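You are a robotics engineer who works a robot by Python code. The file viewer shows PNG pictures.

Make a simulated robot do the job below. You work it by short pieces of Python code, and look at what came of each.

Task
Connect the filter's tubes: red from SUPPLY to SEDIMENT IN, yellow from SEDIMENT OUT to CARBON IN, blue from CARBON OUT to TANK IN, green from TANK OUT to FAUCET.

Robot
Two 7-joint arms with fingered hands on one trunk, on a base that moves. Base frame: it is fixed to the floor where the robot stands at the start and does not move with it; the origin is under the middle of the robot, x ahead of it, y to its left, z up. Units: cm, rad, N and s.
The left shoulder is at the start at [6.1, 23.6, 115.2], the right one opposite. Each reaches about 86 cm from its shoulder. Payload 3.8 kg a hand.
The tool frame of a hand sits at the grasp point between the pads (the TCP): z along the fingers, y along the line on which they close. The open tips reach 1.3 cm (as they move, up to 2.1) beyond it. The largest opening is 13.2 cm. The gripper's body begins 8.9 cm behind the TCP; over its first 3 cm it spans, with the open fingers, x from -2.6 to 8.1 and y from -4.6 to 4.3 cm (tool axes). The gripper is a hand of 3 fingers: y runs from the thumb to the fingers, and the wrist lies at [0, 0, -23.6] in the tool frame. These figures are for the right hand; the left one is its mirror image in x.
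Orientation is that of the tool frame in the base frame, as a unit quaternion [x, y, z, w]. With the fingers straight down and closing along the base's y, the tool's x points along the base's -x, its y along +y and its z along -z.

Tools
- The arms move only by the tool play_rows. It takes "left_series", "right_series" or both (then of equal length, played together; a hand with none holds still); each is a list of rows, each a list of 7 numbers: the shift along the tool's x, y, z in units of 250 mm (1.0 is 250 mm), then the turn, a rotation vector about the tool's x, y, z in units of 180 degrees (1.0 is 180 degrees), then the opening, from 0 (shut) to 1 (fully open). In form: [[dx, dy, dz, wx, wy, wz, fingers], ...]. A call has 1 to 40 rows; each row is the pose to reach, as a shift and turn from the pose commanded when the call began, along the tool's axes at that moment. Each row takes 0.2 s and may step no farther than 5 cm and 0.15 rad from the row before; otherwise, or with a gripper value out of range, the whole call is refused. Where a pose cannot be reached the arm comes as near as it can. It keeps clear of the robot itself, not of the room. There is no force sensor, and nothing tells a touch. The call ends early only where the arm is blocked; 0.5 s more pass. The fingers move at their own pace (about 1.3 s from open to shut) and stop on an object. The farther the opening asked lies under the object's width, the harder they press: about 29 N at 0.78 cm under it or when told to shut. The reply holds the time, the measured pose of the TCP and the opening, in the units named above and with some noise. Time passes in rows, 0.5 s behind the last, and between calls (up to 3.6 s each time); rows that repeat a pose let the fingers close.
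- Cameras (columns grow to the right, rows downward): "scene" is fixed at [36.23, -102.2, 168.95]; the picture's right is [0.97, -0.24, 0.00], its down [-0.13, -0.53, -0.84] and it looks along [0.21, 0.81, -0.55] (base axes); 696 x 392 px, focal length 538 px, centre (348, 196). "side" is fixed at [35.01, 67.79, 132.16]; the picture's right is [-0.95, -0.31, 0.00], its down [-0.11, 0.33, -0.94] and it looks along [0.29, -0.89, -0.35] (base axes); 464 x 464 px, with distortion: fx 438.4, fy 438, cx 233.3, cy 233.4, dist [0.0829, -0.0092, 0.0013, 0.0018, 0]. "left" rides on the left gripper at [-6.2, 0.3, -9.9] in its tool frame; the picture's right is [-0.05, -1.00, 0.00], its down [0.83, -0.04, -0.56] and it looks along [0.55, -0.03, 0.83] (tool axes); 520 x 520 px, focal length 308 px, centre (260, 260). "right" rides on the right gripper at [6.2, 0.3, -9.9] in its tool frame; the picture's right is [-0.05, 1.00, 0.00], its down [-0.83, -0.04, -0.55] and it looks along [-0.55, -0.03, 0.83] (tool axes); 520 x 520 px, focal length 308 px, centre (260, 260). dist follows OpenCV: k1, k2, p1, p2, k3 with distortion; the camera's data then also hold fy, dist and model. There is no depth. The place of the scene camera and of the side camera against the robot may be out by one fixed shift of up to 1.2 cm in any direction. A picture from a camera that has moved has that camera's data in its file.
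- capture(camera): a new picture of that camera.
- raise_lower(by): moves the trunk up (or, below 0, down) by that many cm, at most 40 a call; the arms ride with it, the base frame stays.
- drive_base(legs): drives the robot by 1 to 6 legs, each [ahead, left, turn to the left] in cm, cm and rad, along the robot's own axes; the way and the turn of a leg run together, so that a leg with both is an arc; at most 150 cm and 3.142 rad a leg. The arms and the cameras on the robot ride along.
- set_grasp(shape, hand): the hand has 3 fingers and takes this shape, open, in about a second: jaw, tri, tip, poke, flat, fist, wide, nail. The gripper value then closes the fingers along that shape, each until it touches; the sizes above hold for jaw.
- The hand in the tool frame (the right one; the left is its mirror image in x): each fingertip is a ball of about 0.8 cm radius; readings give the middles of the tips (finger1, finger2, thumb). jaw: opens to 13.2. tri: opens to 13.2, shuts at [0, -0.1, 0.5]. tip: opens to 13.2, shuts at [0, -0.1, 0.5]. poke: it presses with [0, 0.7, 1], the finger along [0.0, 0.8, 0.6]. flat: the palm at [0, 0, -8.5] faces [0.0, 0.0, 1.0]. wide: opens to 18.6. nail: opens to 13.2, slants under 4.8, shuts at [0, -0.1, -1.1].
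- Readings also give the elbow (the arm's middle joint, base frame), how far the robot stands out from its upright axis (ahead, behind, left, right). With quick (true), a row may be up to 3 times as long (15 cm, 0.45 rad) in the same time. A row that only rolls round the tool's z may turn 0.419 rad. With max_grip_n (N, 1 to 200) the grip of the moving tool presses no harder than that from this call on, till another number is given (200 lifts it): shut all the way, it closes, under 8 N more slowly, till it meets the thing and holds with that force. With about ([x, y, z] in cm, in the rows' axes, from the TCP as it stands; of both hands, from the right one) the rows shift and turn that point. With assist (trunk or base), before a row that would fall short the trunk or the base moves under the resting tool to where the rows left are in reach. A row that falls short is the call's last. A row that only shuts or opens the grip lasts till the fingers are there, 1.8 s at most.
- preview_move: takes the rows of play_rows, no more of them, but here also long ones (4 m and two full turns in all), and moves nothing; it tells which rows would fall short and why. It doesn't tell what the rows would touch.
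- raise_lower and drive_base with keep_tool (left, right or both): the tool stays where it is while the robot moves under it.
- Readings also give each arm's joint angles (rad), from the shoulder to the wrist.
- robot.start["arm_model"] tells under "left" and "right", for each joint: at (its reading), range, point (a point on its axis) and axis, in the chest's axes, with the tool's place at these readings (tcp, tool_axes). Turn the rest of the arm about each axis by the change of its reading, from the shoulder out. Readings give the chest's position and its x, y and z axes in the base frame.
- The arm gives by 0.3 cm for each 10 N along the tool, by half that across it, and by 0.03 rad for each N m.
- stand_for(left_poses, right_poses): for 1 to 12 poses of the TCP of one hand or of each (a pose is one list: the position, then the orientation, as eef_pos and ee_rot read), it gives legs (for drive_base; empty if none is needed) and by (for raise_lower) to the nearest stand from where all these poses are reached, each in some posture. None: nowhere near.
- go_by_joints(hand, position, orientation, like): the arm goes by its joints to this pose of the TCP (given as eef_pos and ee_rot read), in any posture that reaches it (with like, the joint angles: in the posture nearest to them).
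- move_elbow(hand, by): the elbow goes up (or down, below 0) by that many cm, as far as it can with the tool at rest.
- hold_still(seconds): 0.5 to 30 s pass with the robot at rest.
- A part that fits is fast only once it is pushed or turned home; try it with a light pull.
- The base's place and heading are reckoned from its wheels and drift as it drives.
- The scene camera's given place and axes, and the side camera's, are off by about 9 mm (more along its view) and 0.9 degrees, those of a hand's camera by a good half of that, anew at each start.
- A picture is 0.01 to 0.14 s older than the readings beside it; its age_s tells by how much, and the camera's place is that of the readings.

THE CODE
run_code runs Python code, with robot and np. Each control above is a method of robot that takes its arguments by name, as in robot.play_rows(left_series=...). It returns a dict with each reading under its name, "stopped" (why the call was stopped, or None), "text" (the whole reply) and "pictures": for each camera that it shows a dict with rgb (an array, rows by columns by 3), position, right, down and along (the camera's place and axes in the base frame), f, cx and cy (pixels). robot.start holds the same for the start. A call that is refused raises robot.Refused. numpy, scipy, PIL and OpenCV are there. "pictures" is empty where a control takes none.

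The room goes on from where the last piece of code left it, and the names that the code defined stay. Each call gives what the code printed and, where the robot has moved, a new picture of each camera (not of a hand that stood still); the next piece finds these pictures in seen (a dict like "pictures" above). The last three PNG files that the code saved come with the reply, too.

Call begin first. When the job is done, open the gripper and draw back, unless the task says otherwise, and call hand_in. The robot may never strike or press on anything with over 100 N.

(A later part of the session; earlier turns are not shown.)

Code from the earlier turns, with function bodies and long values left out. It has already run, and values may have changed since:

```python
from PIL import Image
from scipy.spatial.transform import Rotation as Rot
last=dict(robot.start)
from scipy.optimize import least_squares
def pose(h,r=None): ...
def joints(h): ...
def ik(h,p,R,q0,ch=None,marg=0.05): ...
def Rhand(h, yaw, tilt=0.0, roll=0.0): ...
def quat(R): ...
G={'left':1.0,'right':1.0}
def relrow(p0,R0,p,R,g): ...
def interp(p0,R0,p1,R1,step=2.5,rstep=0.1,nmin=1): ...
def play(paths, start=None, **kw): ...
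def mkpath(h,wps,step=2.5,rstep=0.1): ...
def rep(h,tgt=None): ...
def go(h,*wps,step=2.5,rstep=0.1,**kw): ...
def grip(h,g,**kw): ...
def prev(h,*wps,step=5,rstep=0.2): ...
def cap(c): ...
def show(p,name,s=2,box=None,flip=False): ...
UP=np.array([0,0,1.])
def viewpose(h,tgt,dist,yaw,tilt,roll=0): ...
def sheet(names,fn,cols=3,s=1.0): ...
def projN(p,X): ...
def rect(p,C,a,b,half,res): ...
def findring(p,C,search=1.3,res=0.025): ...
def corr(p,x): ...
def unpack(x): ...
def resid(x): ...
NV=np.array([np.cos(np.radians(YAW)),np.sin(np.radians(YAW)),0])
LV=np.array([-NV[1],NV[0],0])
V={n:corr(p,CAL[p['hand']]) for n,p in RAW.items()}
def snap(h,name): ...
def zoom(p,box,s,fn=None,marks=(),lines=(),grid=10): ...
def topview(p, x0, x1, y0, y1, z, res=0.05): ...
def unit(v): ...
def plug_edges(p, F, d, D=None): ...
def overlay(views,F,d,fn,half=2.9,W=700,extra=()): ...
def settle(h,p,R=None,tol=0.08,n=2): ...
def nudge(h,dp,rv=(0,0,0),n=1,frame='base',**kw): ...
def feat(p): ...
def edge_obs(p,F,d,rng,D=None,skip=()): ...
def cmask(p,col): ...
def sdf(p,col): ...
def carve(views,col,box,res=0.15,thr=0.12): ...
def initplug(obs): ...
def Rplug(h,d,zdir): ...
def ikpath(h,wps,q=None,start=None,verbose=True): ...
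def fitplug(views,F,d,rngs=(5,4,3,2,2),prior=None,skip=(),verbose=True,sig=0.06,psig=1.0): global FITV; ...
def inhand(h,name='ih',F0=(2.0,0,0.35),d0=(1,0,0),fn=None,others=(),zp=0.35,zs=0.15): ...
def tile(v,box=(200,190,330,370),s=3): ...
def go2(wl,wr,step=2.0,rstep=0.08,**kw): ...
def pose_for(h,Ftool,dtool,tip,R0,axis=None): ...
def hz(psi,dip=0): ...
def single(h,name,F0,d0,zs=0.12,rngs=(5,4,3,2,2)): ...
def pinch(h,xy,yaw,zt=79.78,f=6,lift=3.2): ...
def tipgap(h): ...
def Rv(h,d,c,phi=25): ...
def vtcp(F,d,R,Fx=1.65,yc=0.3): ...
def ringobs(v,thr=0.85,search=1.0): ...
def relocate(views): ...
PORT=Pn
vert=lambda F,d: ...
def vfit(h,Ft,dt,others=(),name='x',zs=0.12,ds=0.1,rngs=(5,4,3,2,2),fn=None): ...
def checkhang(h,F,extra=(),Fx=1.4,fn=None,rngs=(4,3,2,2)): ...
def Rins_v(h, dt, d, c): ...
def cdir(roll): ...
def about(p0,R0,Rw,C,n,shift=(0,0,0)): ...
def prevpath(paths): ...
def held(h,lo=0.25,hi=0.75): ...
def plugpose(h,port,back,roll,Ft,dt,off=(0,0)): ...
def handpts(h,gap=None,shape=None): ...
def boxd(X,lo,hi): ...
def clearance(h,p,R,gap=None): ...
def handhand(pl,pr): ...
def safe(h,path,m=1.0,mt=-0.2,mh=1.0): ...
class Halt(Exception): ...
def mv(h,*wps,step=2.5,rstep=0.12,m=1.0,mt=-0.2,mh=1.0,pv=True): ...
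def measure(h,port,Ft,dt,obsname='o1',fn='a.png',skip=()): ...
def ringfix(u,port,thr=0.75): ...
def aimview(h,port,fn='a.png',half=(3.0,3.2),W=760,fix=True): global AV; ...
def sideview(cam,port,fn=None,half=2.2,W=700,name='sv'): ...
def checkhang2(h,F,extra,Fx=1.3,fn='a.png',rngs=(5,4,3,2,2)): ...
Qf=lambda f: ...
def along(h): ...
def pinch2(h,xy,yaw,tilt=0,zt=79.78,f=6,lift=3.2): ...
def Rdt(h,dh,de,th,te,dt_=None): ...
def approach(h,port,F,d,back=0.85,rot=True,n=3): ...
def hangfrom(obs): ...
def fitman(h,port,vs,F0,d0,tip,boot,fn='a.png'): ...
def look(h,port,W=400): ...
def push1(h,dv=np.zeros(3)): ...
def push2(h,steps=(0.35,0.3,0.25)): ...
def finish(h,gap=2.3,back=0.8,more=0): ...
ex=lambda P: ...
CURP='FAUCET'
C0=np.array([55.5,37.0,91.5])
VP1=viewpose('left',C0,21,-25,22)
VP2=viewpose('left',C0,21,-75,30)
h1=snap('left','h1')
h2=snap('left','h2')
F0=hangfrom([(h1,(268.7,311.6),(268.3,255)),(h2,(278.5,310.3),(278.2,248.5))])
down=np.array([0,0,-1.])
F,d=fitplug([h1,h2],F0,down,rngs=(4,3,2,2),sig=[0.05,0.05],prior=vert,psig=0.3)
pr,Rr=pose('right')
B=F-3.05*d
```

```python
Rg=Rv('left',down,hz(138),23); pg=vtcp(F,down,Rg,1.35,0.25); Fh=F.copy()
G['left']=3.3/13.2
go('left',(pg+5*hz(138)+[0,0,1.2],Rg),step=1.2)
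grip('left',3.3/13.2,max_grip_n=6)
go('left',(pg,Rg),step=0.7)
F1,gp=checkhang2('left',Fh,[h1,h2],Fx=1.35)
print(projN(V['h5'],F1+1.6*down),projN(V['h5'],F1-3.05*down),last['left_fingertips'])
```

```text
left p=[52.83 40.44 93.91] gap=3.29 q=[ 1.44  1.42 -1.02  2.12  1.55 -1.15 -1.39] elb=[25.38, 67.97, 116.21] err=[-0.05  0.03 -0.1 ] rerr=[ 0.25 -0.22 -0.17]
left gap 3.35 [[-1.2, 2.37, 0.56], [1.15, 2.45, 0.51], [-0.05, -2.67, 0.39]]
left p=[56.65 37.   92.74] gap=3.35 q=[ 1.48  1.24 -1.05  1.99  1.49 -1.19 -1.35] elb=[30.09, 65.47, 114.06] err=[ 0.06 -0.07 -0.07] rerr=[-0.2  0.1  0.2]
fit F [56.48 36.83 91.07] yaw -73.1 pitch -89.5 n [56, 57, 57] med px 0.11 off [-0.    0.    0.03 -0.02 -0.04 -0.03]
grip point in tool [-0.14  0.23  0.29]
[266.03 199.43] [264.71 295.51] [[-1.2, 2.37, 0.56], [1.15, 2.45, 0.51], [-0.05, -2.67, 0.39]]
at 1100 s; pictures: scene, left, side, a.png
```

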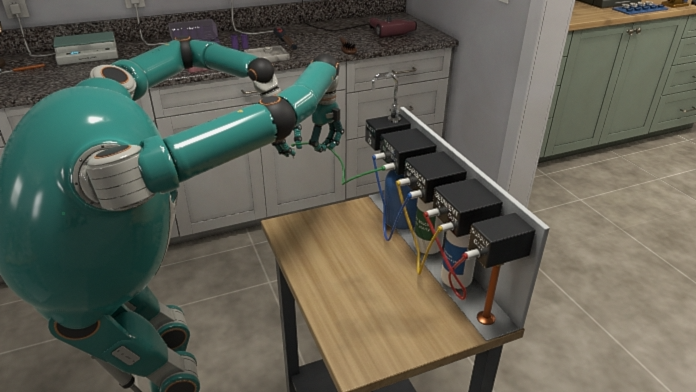

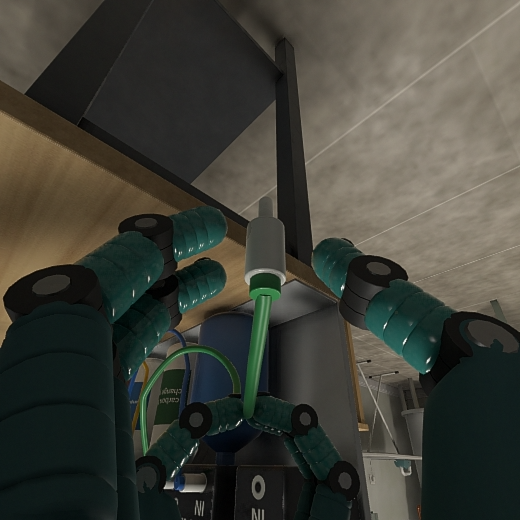

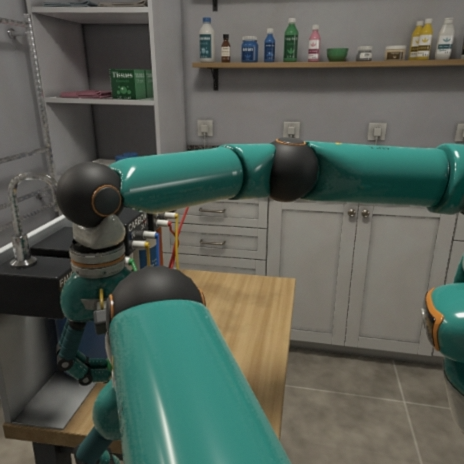

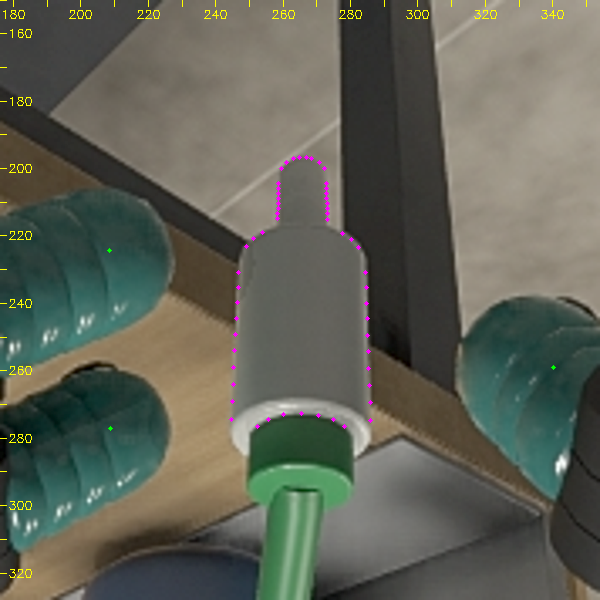

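```python
grip('left',0,max_grip_n=6); grip('left',0,max_grip_n=10)
v=snap('left','x'); zoom(v,(190,170,350,330),4.5,'a.png')
```

```text
left gap 0.81 [[-1.2, 1.66, 0.53], [1.23, 0.83, 0.62], [0.03, -1.25, 0.36]]
left gap 0.59 [[-1.19, 1.5, 0.51], [1.21, 0.54, 0.34], [0.01, -1.06, 0.25]]
at 1102 s; pictures: scene, left, side, a.png
```

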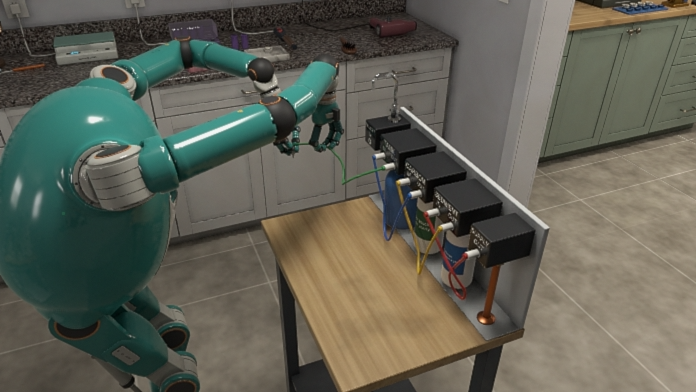

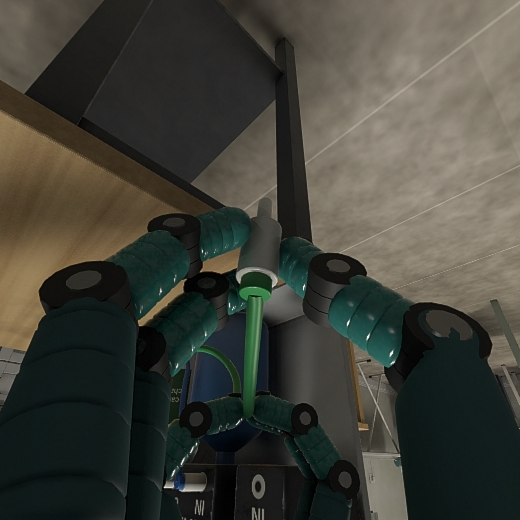

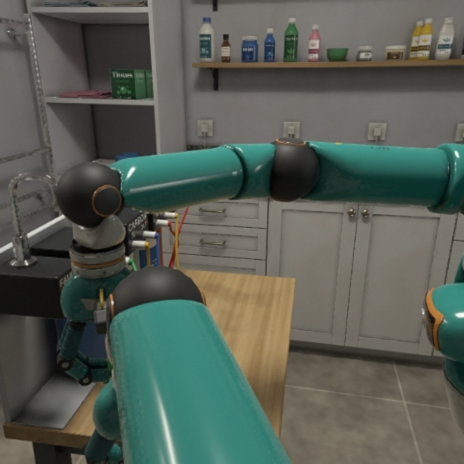

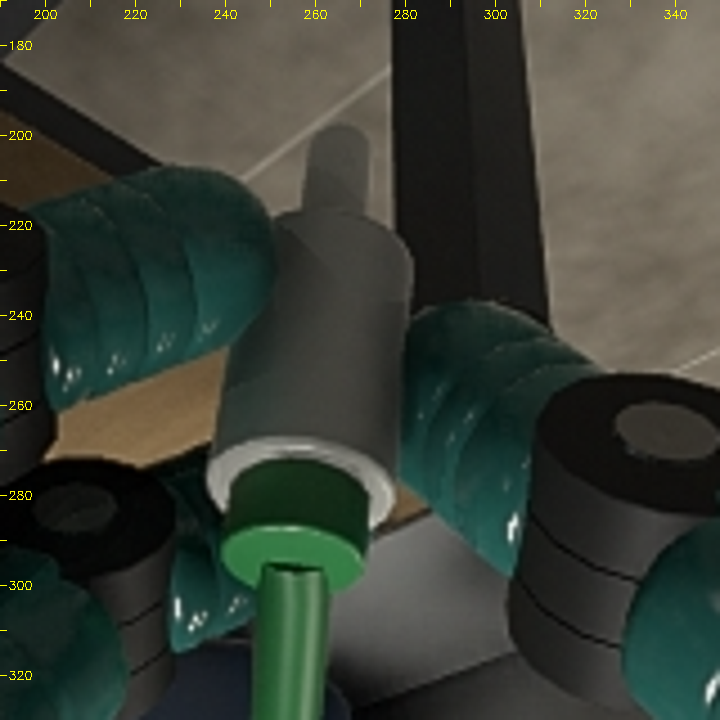

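```python
grip('left',3.3/13.2,max_grip_n=6)
nudge('left',[-0.25,0,-0.06],frame='tool'); robot.hold_still(seconds=1.0)
F1,gp=checkhang2('left',Fh,[h1,h2],Fx=1.35)
print(projN(V['h5'],F1+1.6*down),projN(V['h5'],F1-3.05*down),last['left_fingertips'])
```

```text
left gap 3.25 [[-1.15, 2.44, 0.45], [1.22, 2.33, 0.5], [-0.04, -2.45, 0.43]]
left moved [-0.31  0.15  0.1 ] now [56.32 37.17 92.85] gap 3.25
fit F [56.41 36.76 91.07] yaw -90.9 pitch -89.4 n [57, 57, 57] med px 0.12 off [ 0.    0.   -0.06 -0.04 -0.12 -0.02]
grip point in tool [0.15 0.24 0.53]
[266.7  204.52] [265.77 299.01] [[-1.15, 2.44, 0.45], [1.22, 2.33, 0.5], [-0.04, -2.45, 0.43]]
at 1105 s; pictures: scene, left, side, a.png
```

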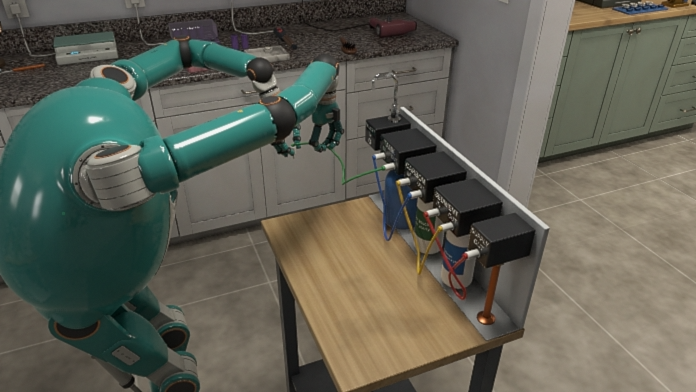

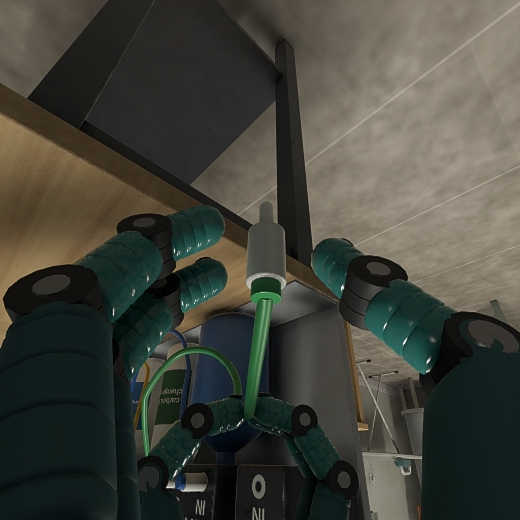

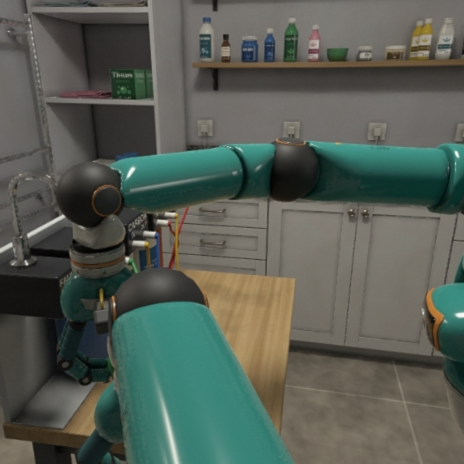

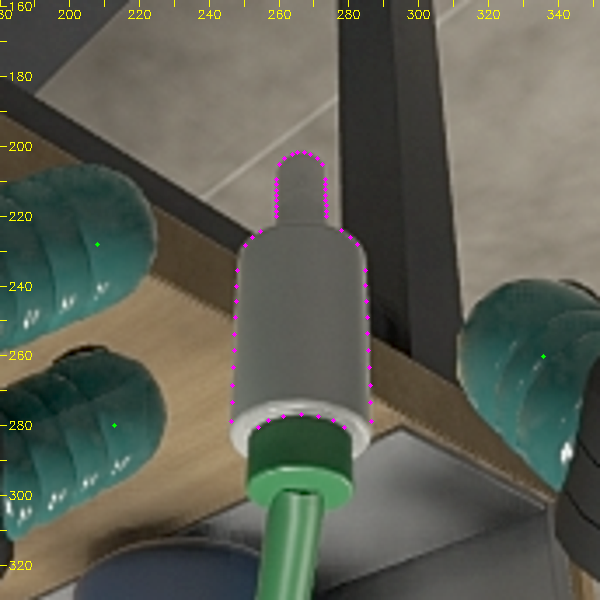

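```python
grip('left',0,max_grip_n=6); grip('left',0,max_grip_n=10)
v=snap('left','x'); zoom(v,(190,170,350,330),4.5,'a.png')
```

```text
left gap 0.58 [[-1.25, 1.1, 0.47], [1.17, 1.11, 0.65], [0.0, -1.2, 0.42]]
left gap 0.42 [[-1.21, 1.03, 0.47], [1.17, 1.11, 0.65], [0.05, -1.16, 0.45]]
at 1107 s; pictures: scene, left, side, a.png
```

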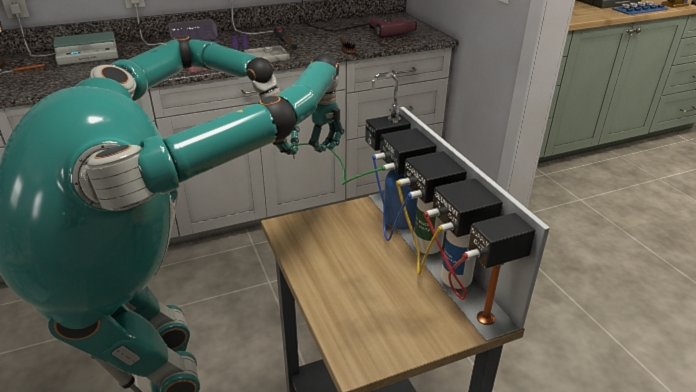

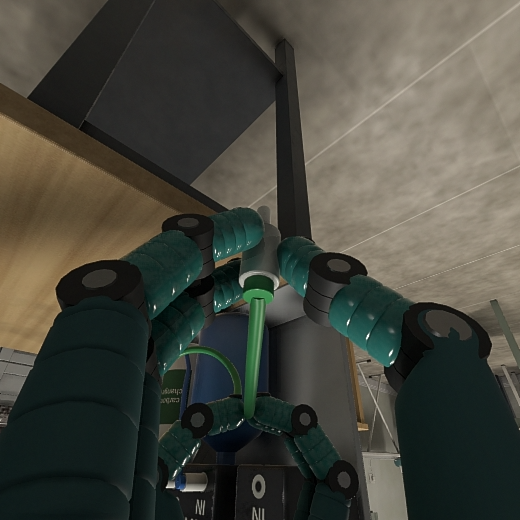

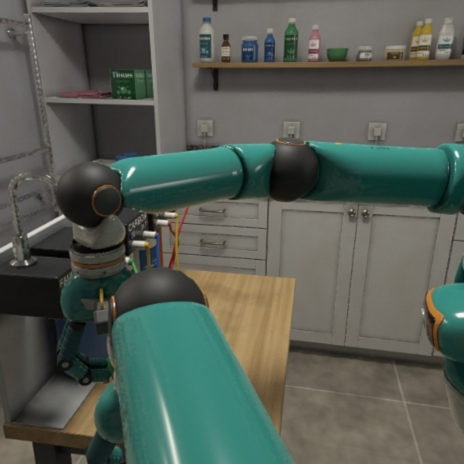

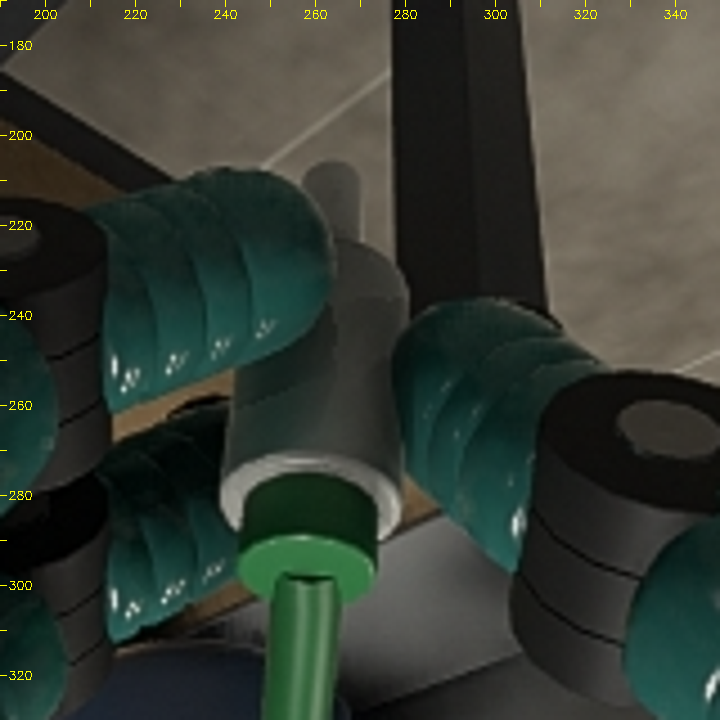

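```python
F,d,Ftl,dtl=vfit('left',[-0.38,0.3,1.78],[-0.39,-0.05,0.92],fn='a.png')
pl,Rl=pose('left'); pr,Rr=pose('right')
dt=unit([-0.22,-0.08,0.97]); Ft=np.array([-0.2,0.2,1.8])
Bt=Ftl-3.05*dtl; print('boot in tool',Bt)
PL=[];PR=[]
for k in range(1,11):
    Q=Rot.from_rotvec([0,0,np.radians(-28*k/10)]).as_matrix()
    PL.append((pr+Q@(pl-pr),Q@Rl)); PR.append((pr.copy(),Q@Rr))
p1,R1=PL[-1]; Bw=p1+R1@Bt
R2=Rdt('left',20,22,-66,10)
rv=Rot.from_matrix(R2@R1.T).as_rotvec(); print(np.degrees(np.linalg.norm(rv)),unit(rv))
P2=[]
for k in range(1,15):
    R_=Rot.from_rotvec(rv*k/14).as_matrix()@R1; P2.append((Bw-R_@Bt,R_))
q,_=ikpath('left',[PL[-1],P2[6],P2[-1]]); ikpath('right',[PR[-1]])
print([round(handhand(w,PR[-1]),1) for w in P2],clearance('right',*PR[-1]),clearance('left',*P2[-1]))
pb,Rb=plugpose('left',CURP,3,-22,Ft,dt)
WLc=[(np.array([62,36,96.5]),Rdt('left',15,5,-75,32)),(np.array([64.5,28,100.5]),Rdt('left',10,0,-80,55)),(pb,Rb)]
ikpath('left',WLc,q=q,start=P2[-1]); print(P2[-1][0],pb)
```

```text
left F [-0.3   0.41  1.77] gp [0.17 0.47 0.35] phi 18.3 side -2.0 tip px [263.55 208.77] gap 0.42 [[-1.21, 1.03, 0.47], [1.17, 1.11, 0.65], [0.05, -1.16, 0.45]]
boot in tool [ 0.66  0.52 -1.12]
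65.63027542547685 [ 0.55 -0.84 -0.03]
  ik [60.97 40.15 92.85] q [ 1.48  1.15 -1.    1.6   1.75 -1.31 -2.19] e 0.00 worst 0.00 elbow [ 31.96  63.83 112.67] wrist [ 57.79  48.87 114.59]
  ik [61.49 40.47 93.35] q [ 1.42  1.25 -1.04  2.05  1.07 -1.17 -1.84] e 0.00 worst 0.00 elbow [ 29.28  65.84 112.97] wrist [ 48.25  42.72 112.81]
  ik [61.71 40.59 94.1 ] q [ 1.28  1.18 -1.15  2.29  0.21 -1.35 -1.64] e 0.00 worst 0.00 elbow [ 29.01  65.46 108.46] wrist [ 40.95  38.23 105.16]
  ik [64.67 29.39 95.44] q [ 2.01  0.28 -1.36  0.79  1.69 -1.58  0.91] e 0.00 worst 0.00 elbow [ 47.98   4.35 118.19] wrist [ 64.58  29.21 119.07]
[4.2, 4.0, 3.9, 3.8, 3.9, 4.0, 4.2, 4.5, 4.8, 5.2, 5.1, 5.0, 5.0, 5.0] (3.6292415717937665, 15.585332303400278) (18.776205593057124, 11.161662593555732)
  ik [62.  36.  96.5] q [ 1.4   1.04 -1.36  2.3  -0.07 -1.52 -1.97] e 0.00 worst 0.00 elbow [ 33.01  62.2  108.14] wrist [ 39.38  33.44 102.89]
  ik [ 64.5  28.  100.5] q [ 1.64  0.81 -1.45  2.17  0.04 -1.67 -2.35] e 0.00 worst 0.00 elbow [ 39.43  54.73 111.18] wrist [ 41.63  25.38 105.87]
  ik [ 68.52  20.71 100.86] q [ 1.77  0.57 -1.48  1.89  0.14 -1.65 -2.55] e 0.00 worst 0.00 elbow [ 42.75  46.81 112.52] wrist [ 45.74  17.68 106.4 ]
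[61.71 40.59 94.1 ] [ 68.52  20.71 100.86]
at 1107 s; pictures: a.png
```

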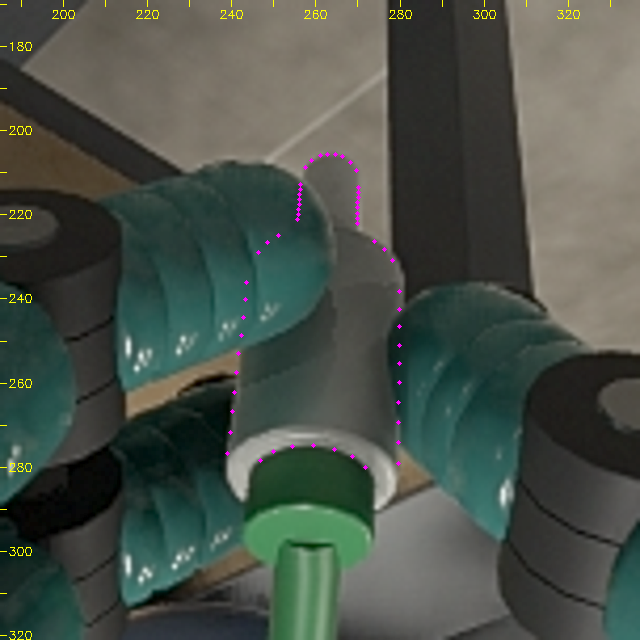

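```python
play({'left':PL,'right':PR}); print(held('left',hi=0.9), last['left_fingertips'])
play({'left':P2}); print(held('left',hi=0.9), last['left_fingertips'], last['left_finger_gap'])
print(pose('left')[0],pose('right')[0],tipgap('right'))
```

```text
True [[-1.21, 1.03, 0.47], [1.17, 1.11, 0.65], [0.05, -1.16, 0.45]]
True [[-1.21, 1.03, 0.47], [1.24, 1.0, 0.51], [0.05, -1.16, 0.45]] 0.44
[61.68 40.55 94.09] [64.46 29.46 95.09] 1.93
at 1113 s; pictures: scene, right, left, side
```

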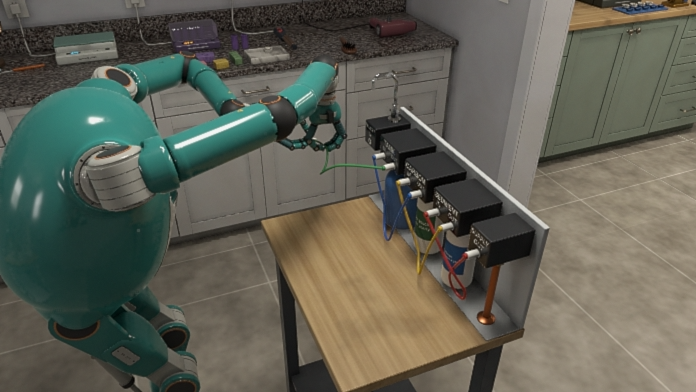

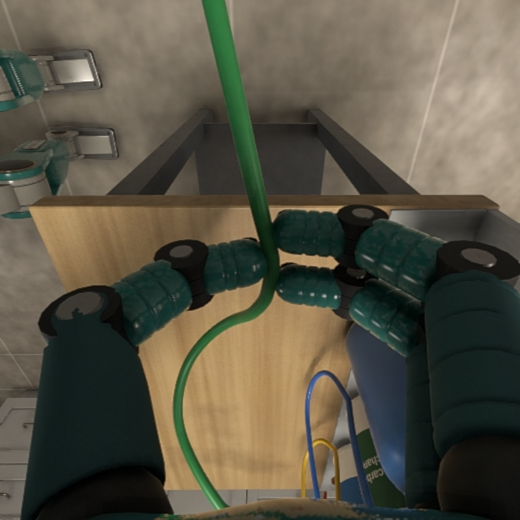

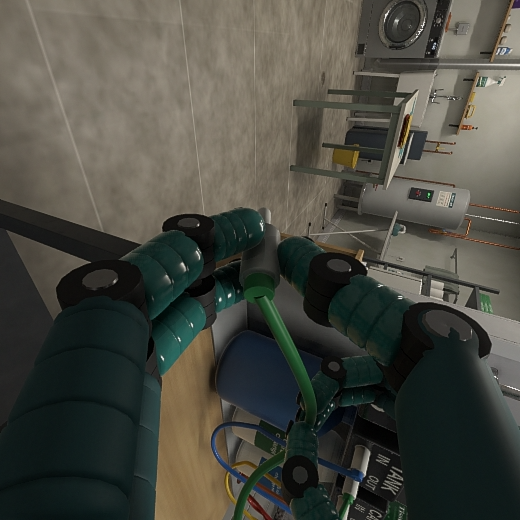

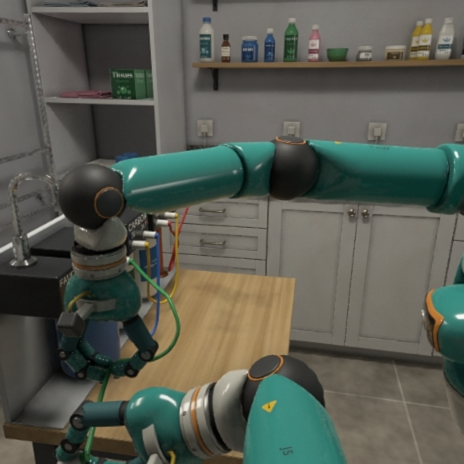

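```python
pl,Rl=pose('left'); pr,Rr=pose('right')
for dz in (2,3,4,5,6):
    print(dz,handhand((pl,Rl),(pr+[-0.3,0.2*dz,-dz],Rr)),clearance('right',pr+[-0.3,0.2*dz,-dz],Rr))
vp=viewpose('right',PORT[CURP]-2.5*NV,29,71,35)
WRo=[(pr+[-1,-1,5],Rr),(pr+[-4,-10,14],Rhand('right',-55)),(np.array([60,8,110]),Rhand('right',10,10)),vp]
ikpath('right',WRo); print(vp[0],min(clearance('right',*w,7.3)[0] for w in mkpath('right',WRo)),clearance('right',*vp,7.3))
pe,Re=plugpose('left',CURP,-1.6,-22,Ft,dt)
g=G['right']; G['right']=7.3/13.2
print(handhand((pb,Rb),vp),handhand((pe,Re),vp),clearance('left',pe,Re)); G['right']=g
```

```text
2 2.903073794171141 (4.312906666618112, 13.234751661470767)
3 2.202109213535579 (4.390231300002148, 12.234751661470767)
4 1.6096717069273176 (4.471148671303808, 11.234751661470767)
5 1.1672733391199257 (4.599668564558165, 10.234751661470767)
6 0.9201963634600938 (4.832500852245353, 9.234751661470767)
  ik [ 63.46  28.46 100.09] q [ 2.09  0.35 -1.35  0.9   1.75 -1.63  0.96] e 0.00 worst 0.00 elbow [ 48.28   2.62 121.09] wrist [ 63.34  28.33 123.72]
  ik [ 60.46  19.46 109.09] q [ 2.14  0.68 -1.24  1.29  1.84 -1.78  0.65] e 0.00 worst 0.00 elbow [ 48.83  -7.17 125.66] wrist [ 60.46  19.47 132.72]
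  ik [ 60.   8. 110.] q [ 2.02  1.07 -1.12  1.74  1.74 -1.75 -0.44] e 0.00 worst 0.00 elbow [ 46.64 -19.84 124.8 ] wrist [ 55.96   7.29 133.27]
  ik [ 66.5    6.32 106.5 ] q [ 1.6   1.27 -0.87  1.7   1.85 -1.26 -1.85] e 0.00 worst 0.00 elbow [ 43.28 -28.18 117.43] wrist [ 62.09  -6.5  125.85]
[ 66.5    6.32 106.5 ] 4.064706577526509 (4.829877435538021, 24.450731516135946)
6.037623486271801 5.657100668702227 (0.12992470506826015, 18.145278813958214)
at 1113 s; pictures: none, as the robot has not moved
```

```python
go('right',(pr+[-0.3,0.3,-3.5],Rr),step=0.7); print(held('left',hi=0.9), last['left_fingertips'])
grip('right',2.5/13.2); print(held('left',hi=0.9), last['left_fingertips'])
go('right',(pr+[-0.5,-0.5,3],Rr),step=1.0); print(held('left',hi=0.9), last['left_fingertips'])
v=snap('left','x'); show(v,'a.png',s=1.3)
```

```text
right p=[64.3  29.79 91.6 ] gap=0.05 q=[ 1.97  0.26 -1.39  0.8   1.68 -1.52  0.92] elb=[48.19, 4.61, 115.8] err=[0.14 0.03 0.01] rerr=[ 0.15  0.18 -0.16]
True [[-1.19, 1.04, 0.56], [1.24, 1.0, 0.51], [0.05, -1.16, 0.45]]
right gap 2.4 [[1.26, 1.94, -1.1], [-1.21, 2.05, -1.16], [0.0, -2.16, -1.14]]
True [[-1.23, 0.98, 0.44], [1.24, 1.0, 0.51], [0.0, -0.97, 0.42]]
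right p=[63.9  28.9  97.96] gap=2.4 q=[ 2.06  0.32 -1.37  0.85  1.74 -1.6   0.94] elb=[48.27, 3.05, 119.88] err=[-0.06 -0.06 -0.13] rerr=[ 0.15  0.18 -0.07]
True [[-1.23, 0.98, 0.44], [1.24, 1.0, 0.51], [0.0, -0.97, 0.42]]
at 1119 s; pictures: scene, right, side, a.png
```

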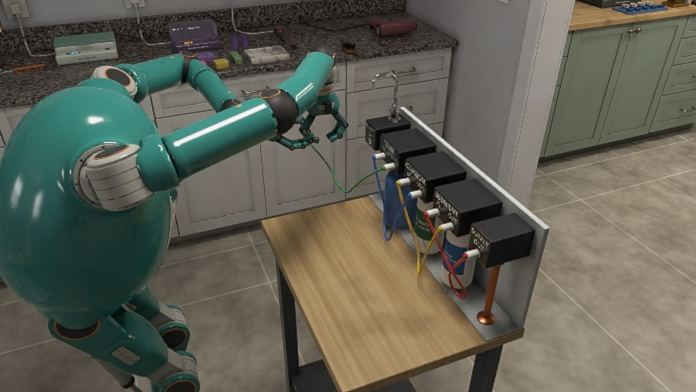

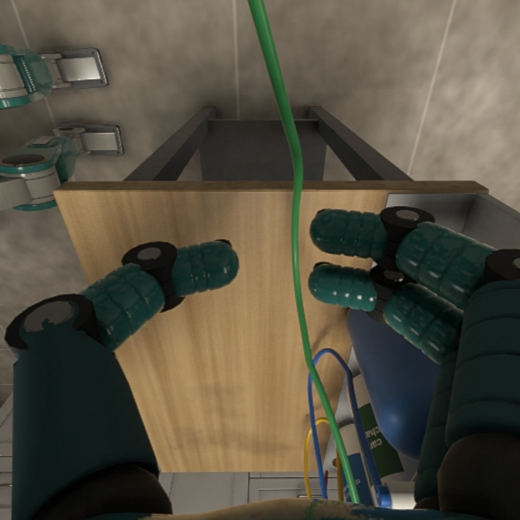

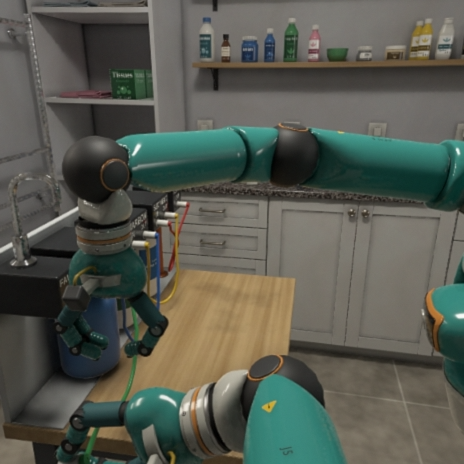

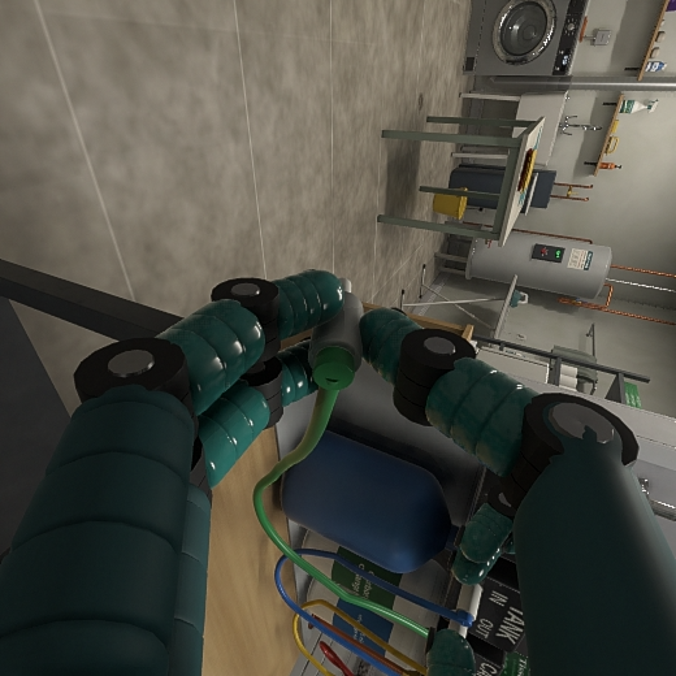

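```python
go('right',WRo[1],step=2.0)
G['right']=7.3/13.2
go('right',*WRo[2:],step=2.5,rstep=0.12)
print(held('left',hi=0.9), last['left_fingertips'])
v=snap('left','x'); im=zoom(v,(190,170,350,330),4.5); Image.fromarray(np.clip(255*(im/255.)**0.7,0,255).astype(np.uint8)).save('a.png')
pl,Rl=pose('left')
for Ft_,dt_ in [(Ft,dt),((-0.12,0.12,1.8),(-0.18,-0.08,0.98))]:
    Fw=pl+Rl@np.array(Ft_); dw=Rl@unit(dt_); print(projN(v,Fw+1.6*dw),projN(v,Fw-3.05*dw))
```

```text
right p=[ 60.52  19.64 109.35] gap=2.4 q=[ 2.15  0.68 -1.26  1.28  1.85 -1.78  0.65] elb=[48.51, -7.03, 125.79] err=[0.06 0.18 0.26] rerr=[-0.36  0.06 -0.28]
right p=[ 66.48   6.29 106.37] gap=7.34 q=[ 1.63  1.3  -0.91  1.71  1.87 -1.23 -1.86] elb=[43.28, -28.32, 117.87] err=[-0.02 -0.03 -0.13] rerr=[ 0.26 -0.3   0.05]
True [[-1.23, 0.98, 0.44], [1.24, 1.0, 0.51], [0.0, -0.97, 0.42]]
[267.76 208.38] [258.2  287.73]
[269.28 211.3 ] [260.59 287.29]
at 1125 s; pictures: scene, right, side, a.png
```

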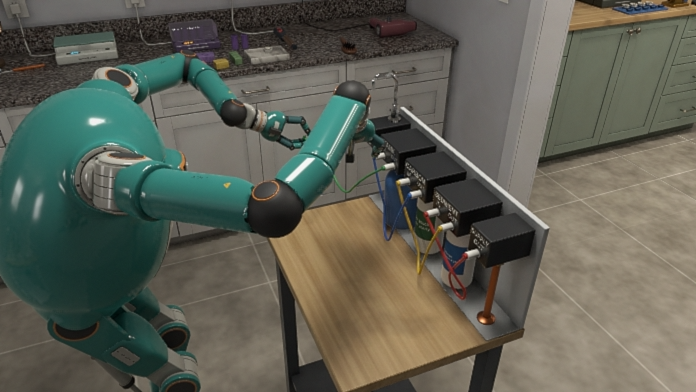

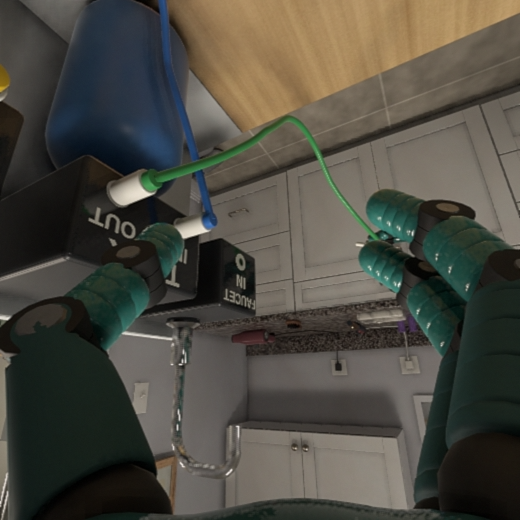

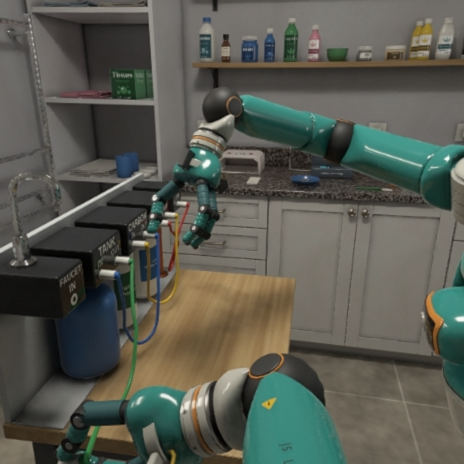

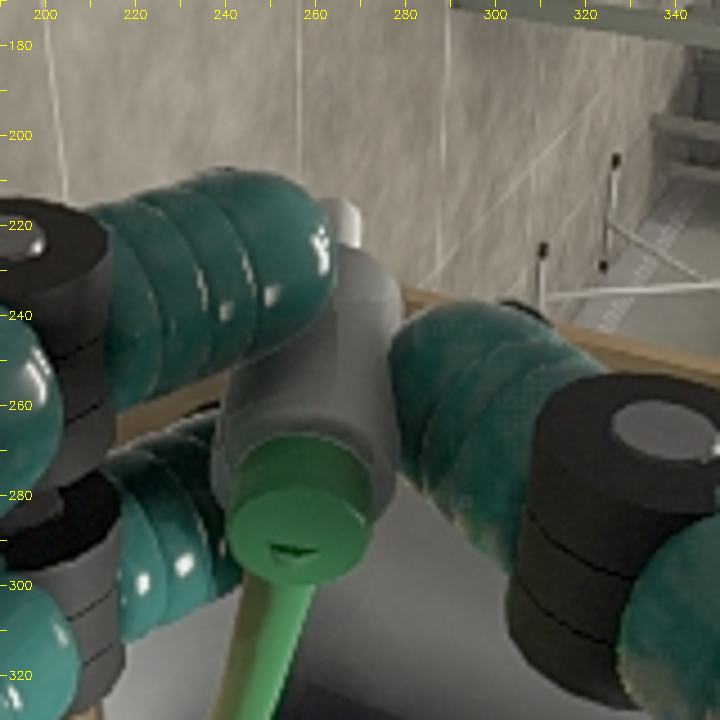

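```python
def f(x):
    Ft_=x[:3]; dt_=unit([x[3],x[4],1]); Fw=pl+Rl@Ft_; dw=Rl@dt_
    return np.r_[(projN(v,Fw+1.6*dw)-[264,217.5])/1.0,(projN(v,Fw-3.05*dw)-[256.5,289])/1.0,(Ft_-1.5*dt_-[0.12,0.45,0.37])/0.1]
s=least_squares(f,np.r_[Ft,-0.15,-0.05]); Ft=s.x[:3]; dt=unit([s.x[3],s.x[4],1]); print(Ft,dt,s.fun.round(1))
pb,Rb=plugpose('left',CURP,3.5,-22,Ft,dt)
WLc=[(np.array([62,36,96.5]),Rdt('left',15,5,-75,32)),(np.array([64.5,28,100.5]),Rdt('left',10,0,-80,55)),(pb,Rb)]
ikpath('left',WLc)
print(min(handhand(w,pose('right')) for w in mkpath('left',WLc)),min(clearance('left',*w)[0] for w in mkpath('left',WLc)))
```

```text
[0.08 0.32 1.76] [-0.12 -0.06  0.99] [-0.1 -0.2 -0.1 -0.4  1.4 -0.4 -0.9]
  ik [62.  36.  96.5] q [ 1.47  0.98 -1.46  2.28 -0.14 -1.67 -1.9 ] e 0.00 worst 0.00 elbow [ 35.    60.36 108.04] wrist [ 39.28  31.54 101.26]
  ik [ 64.5  28.  100.5] q [ 1.69  0.76 -1.54  2.15 -0.05 -1.76 -2.27] e 0.00 worst 0.00 elbow [ 40.42  53.22 111.22] wrist [ 41.36  24.3  103.63]
  ik [ 68.09  20.61 100.97] q [ 1.81  0.54 -1.57  1.89  0.05 -1.72 -2.46] e 0.00 worst 0.00 elbow [ 43.17  45.71 112.45] wrist [ 44.93  17.04 104.1 ]
5.951658677588802 5.268536613556686
at 1125 s; pictures: none, as the robot has not moved
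```

```python
go('left',*WLc,step=1.0,rstep=0.06); print(held('left',hi=0.9),last['left_fingertips'])
robot.hold_still(seconds=0.5)
F,d,Ft1,dt1=measure('left',CURP,Ft,dt); print(Ft1,dt1)
```

```text
left p=[ 68.07  20.58 100.91] gap=0.42 q=[ 1.78  0.54 -1.56  1.89  0.04 -1.72 -2.47] elb=[43.04, 46.05, 112.19] err=[-0.02 -0.03 -0.06] rerr=[-0.39  0.14  0.27]
True [[-1.23, 0.98, 0.44], [1.24, 1.0, 0.51], [0.0, -0.97, 0.42]]
ring 0.95 [0.04 0.16]; ring 0.96 [-0.08 -0.05]; 
fit F [ 69.48  21.29 100.87] yaw 7.3 pitch -1.9 n [28, 28] med px 0.19 off [-0. -0. -0. -0.]
tip rel port (n,l,up) [-3.75  0.17  0.27] axis left -0.6 up -1.9 gap 0.42 [[-1.23, 0.98, 0.44], [1.24, 1.0, 0.51], [0.0, -0.97, 0.42]]
[-0.33  0.38  1.49] [-0.08 -0.07  0.99]
at 1132 s; pictures: scene, left, side, a.png
```

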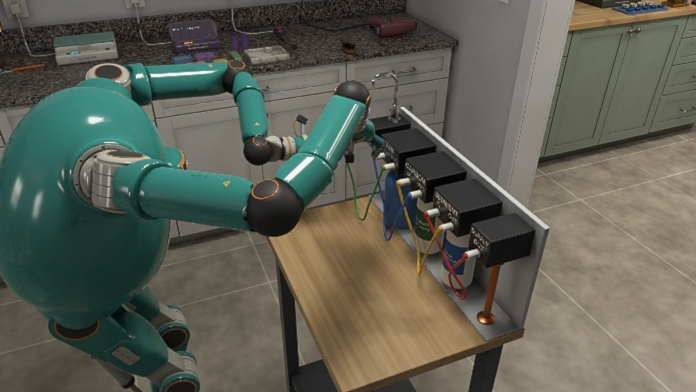

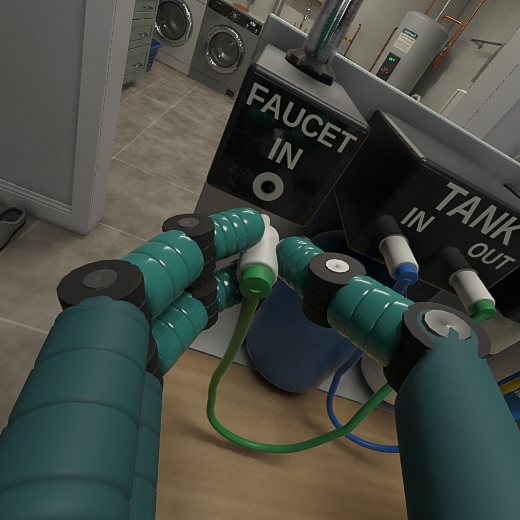

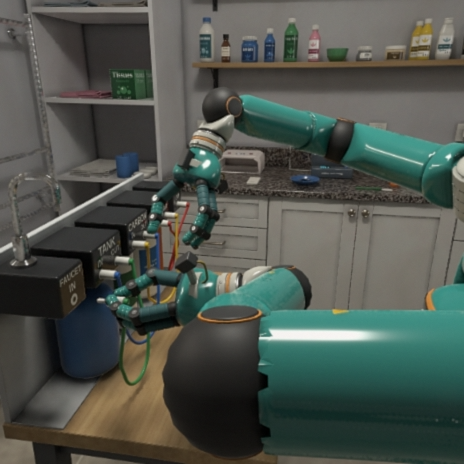

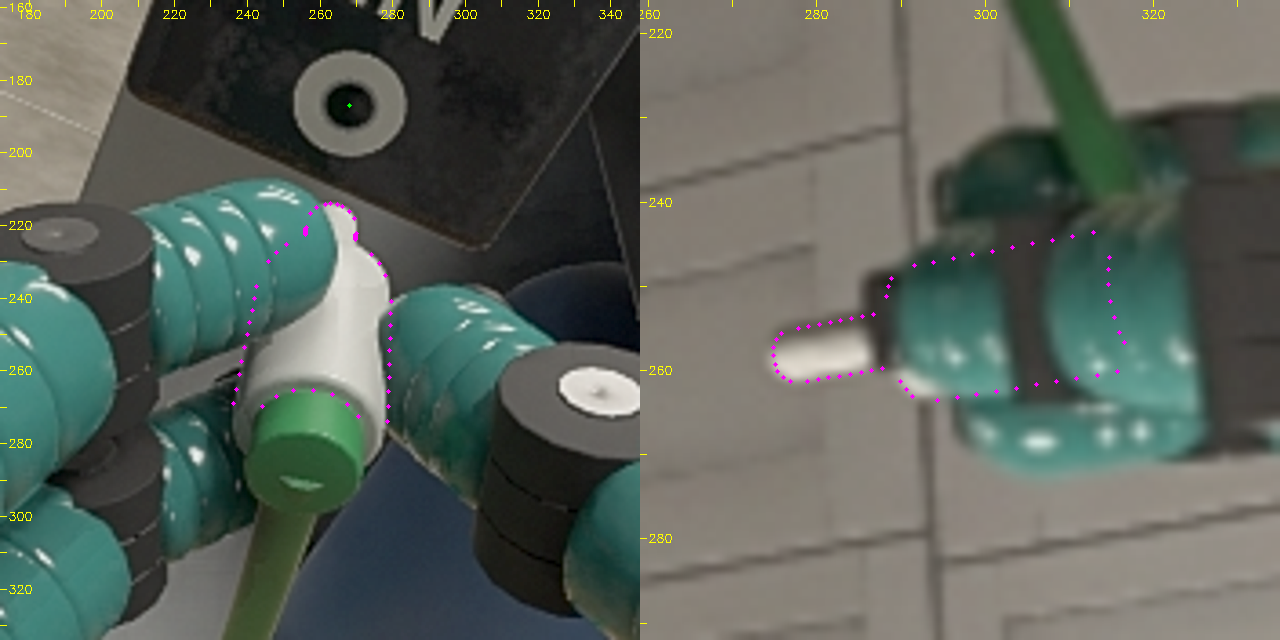

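```python
approach('left',CURP,F,d,rot=True)
aimview('left',CURP)
```

```text
left moved [ 2.95  0.32 -0.29] now [ 71.02  20.9  100.62] gap 0.42
no ring 0.35; ring 0.91 [-0.1  -0.05]; gap 0.42 [[-1.23, 0.98, 0.44], [1.24, 1.0, 0.51], [0.0, -0.97, 0.42]]
at 1133 s; pictures: scene, left, side, a.png
```

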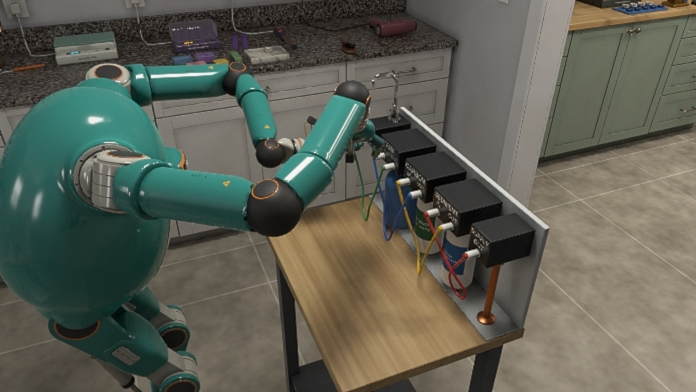

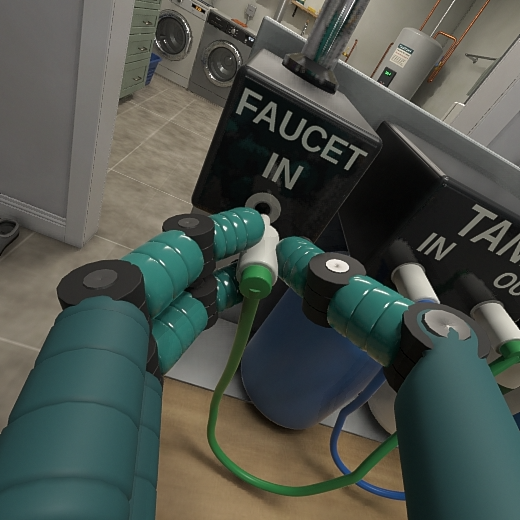

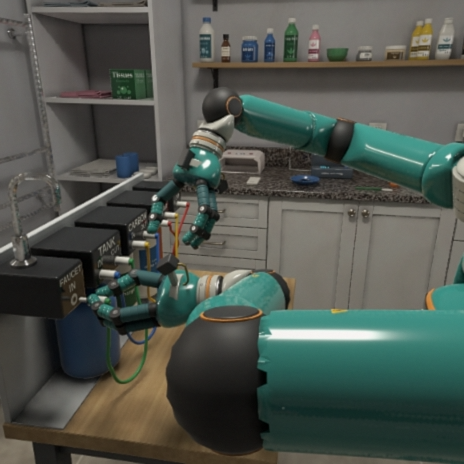

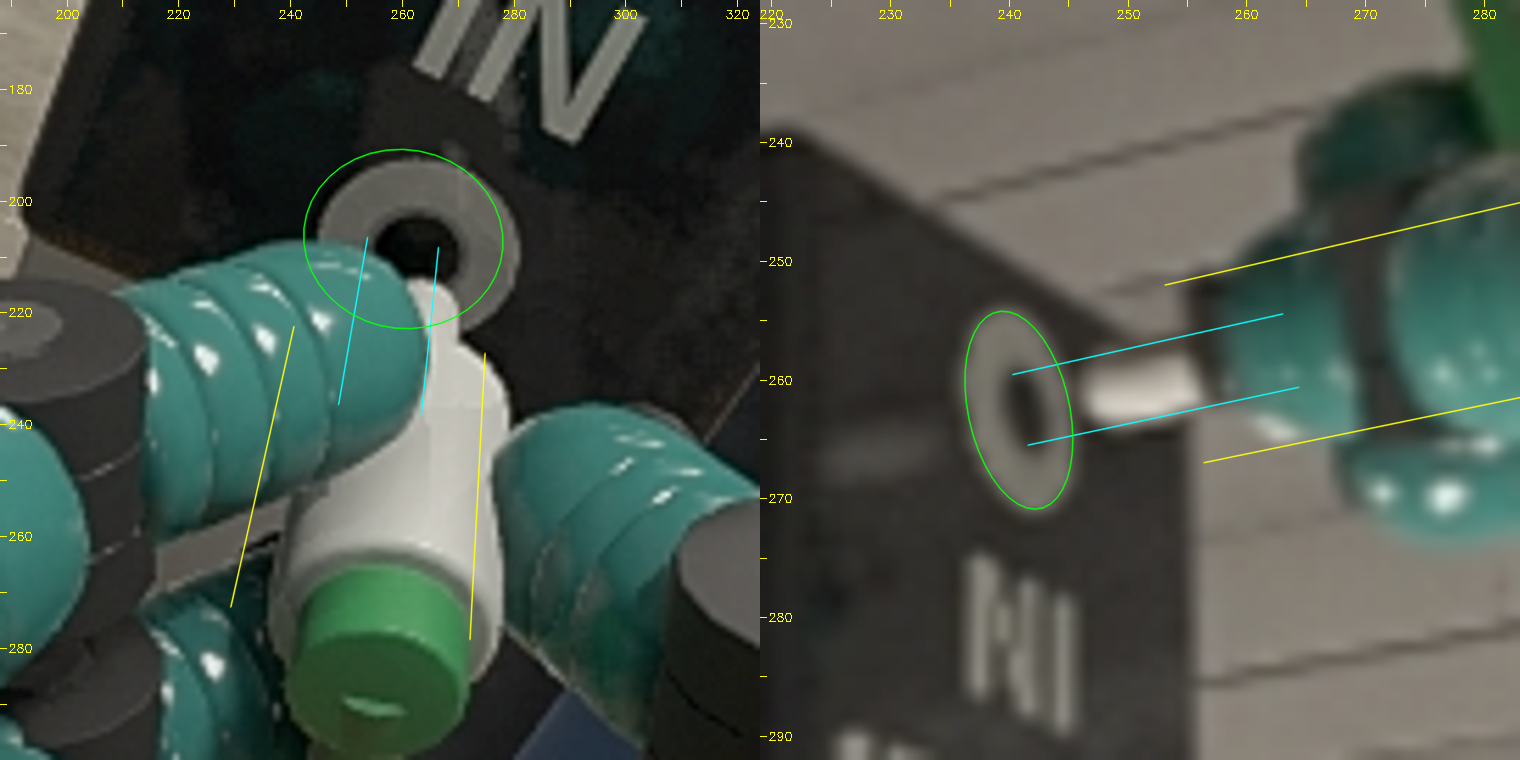

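```python
nudge('left',0.09*LV-0.05*UP+0.2*NV,n=1)
aimview('left',CURP)
```

```text
left moved [ 0.2  -0.05 -0.03] now [ 71.22  20.85 100.59] gap 0.42
no ring 0.27; no ring 0.69; gap 0.42 [[-1.23, 0.98, 0.44], [1.24, 1.0, 0.51], [0.0, -0.97, 0.42]]
at 1133 s; pictures: scene, side, a.png
```

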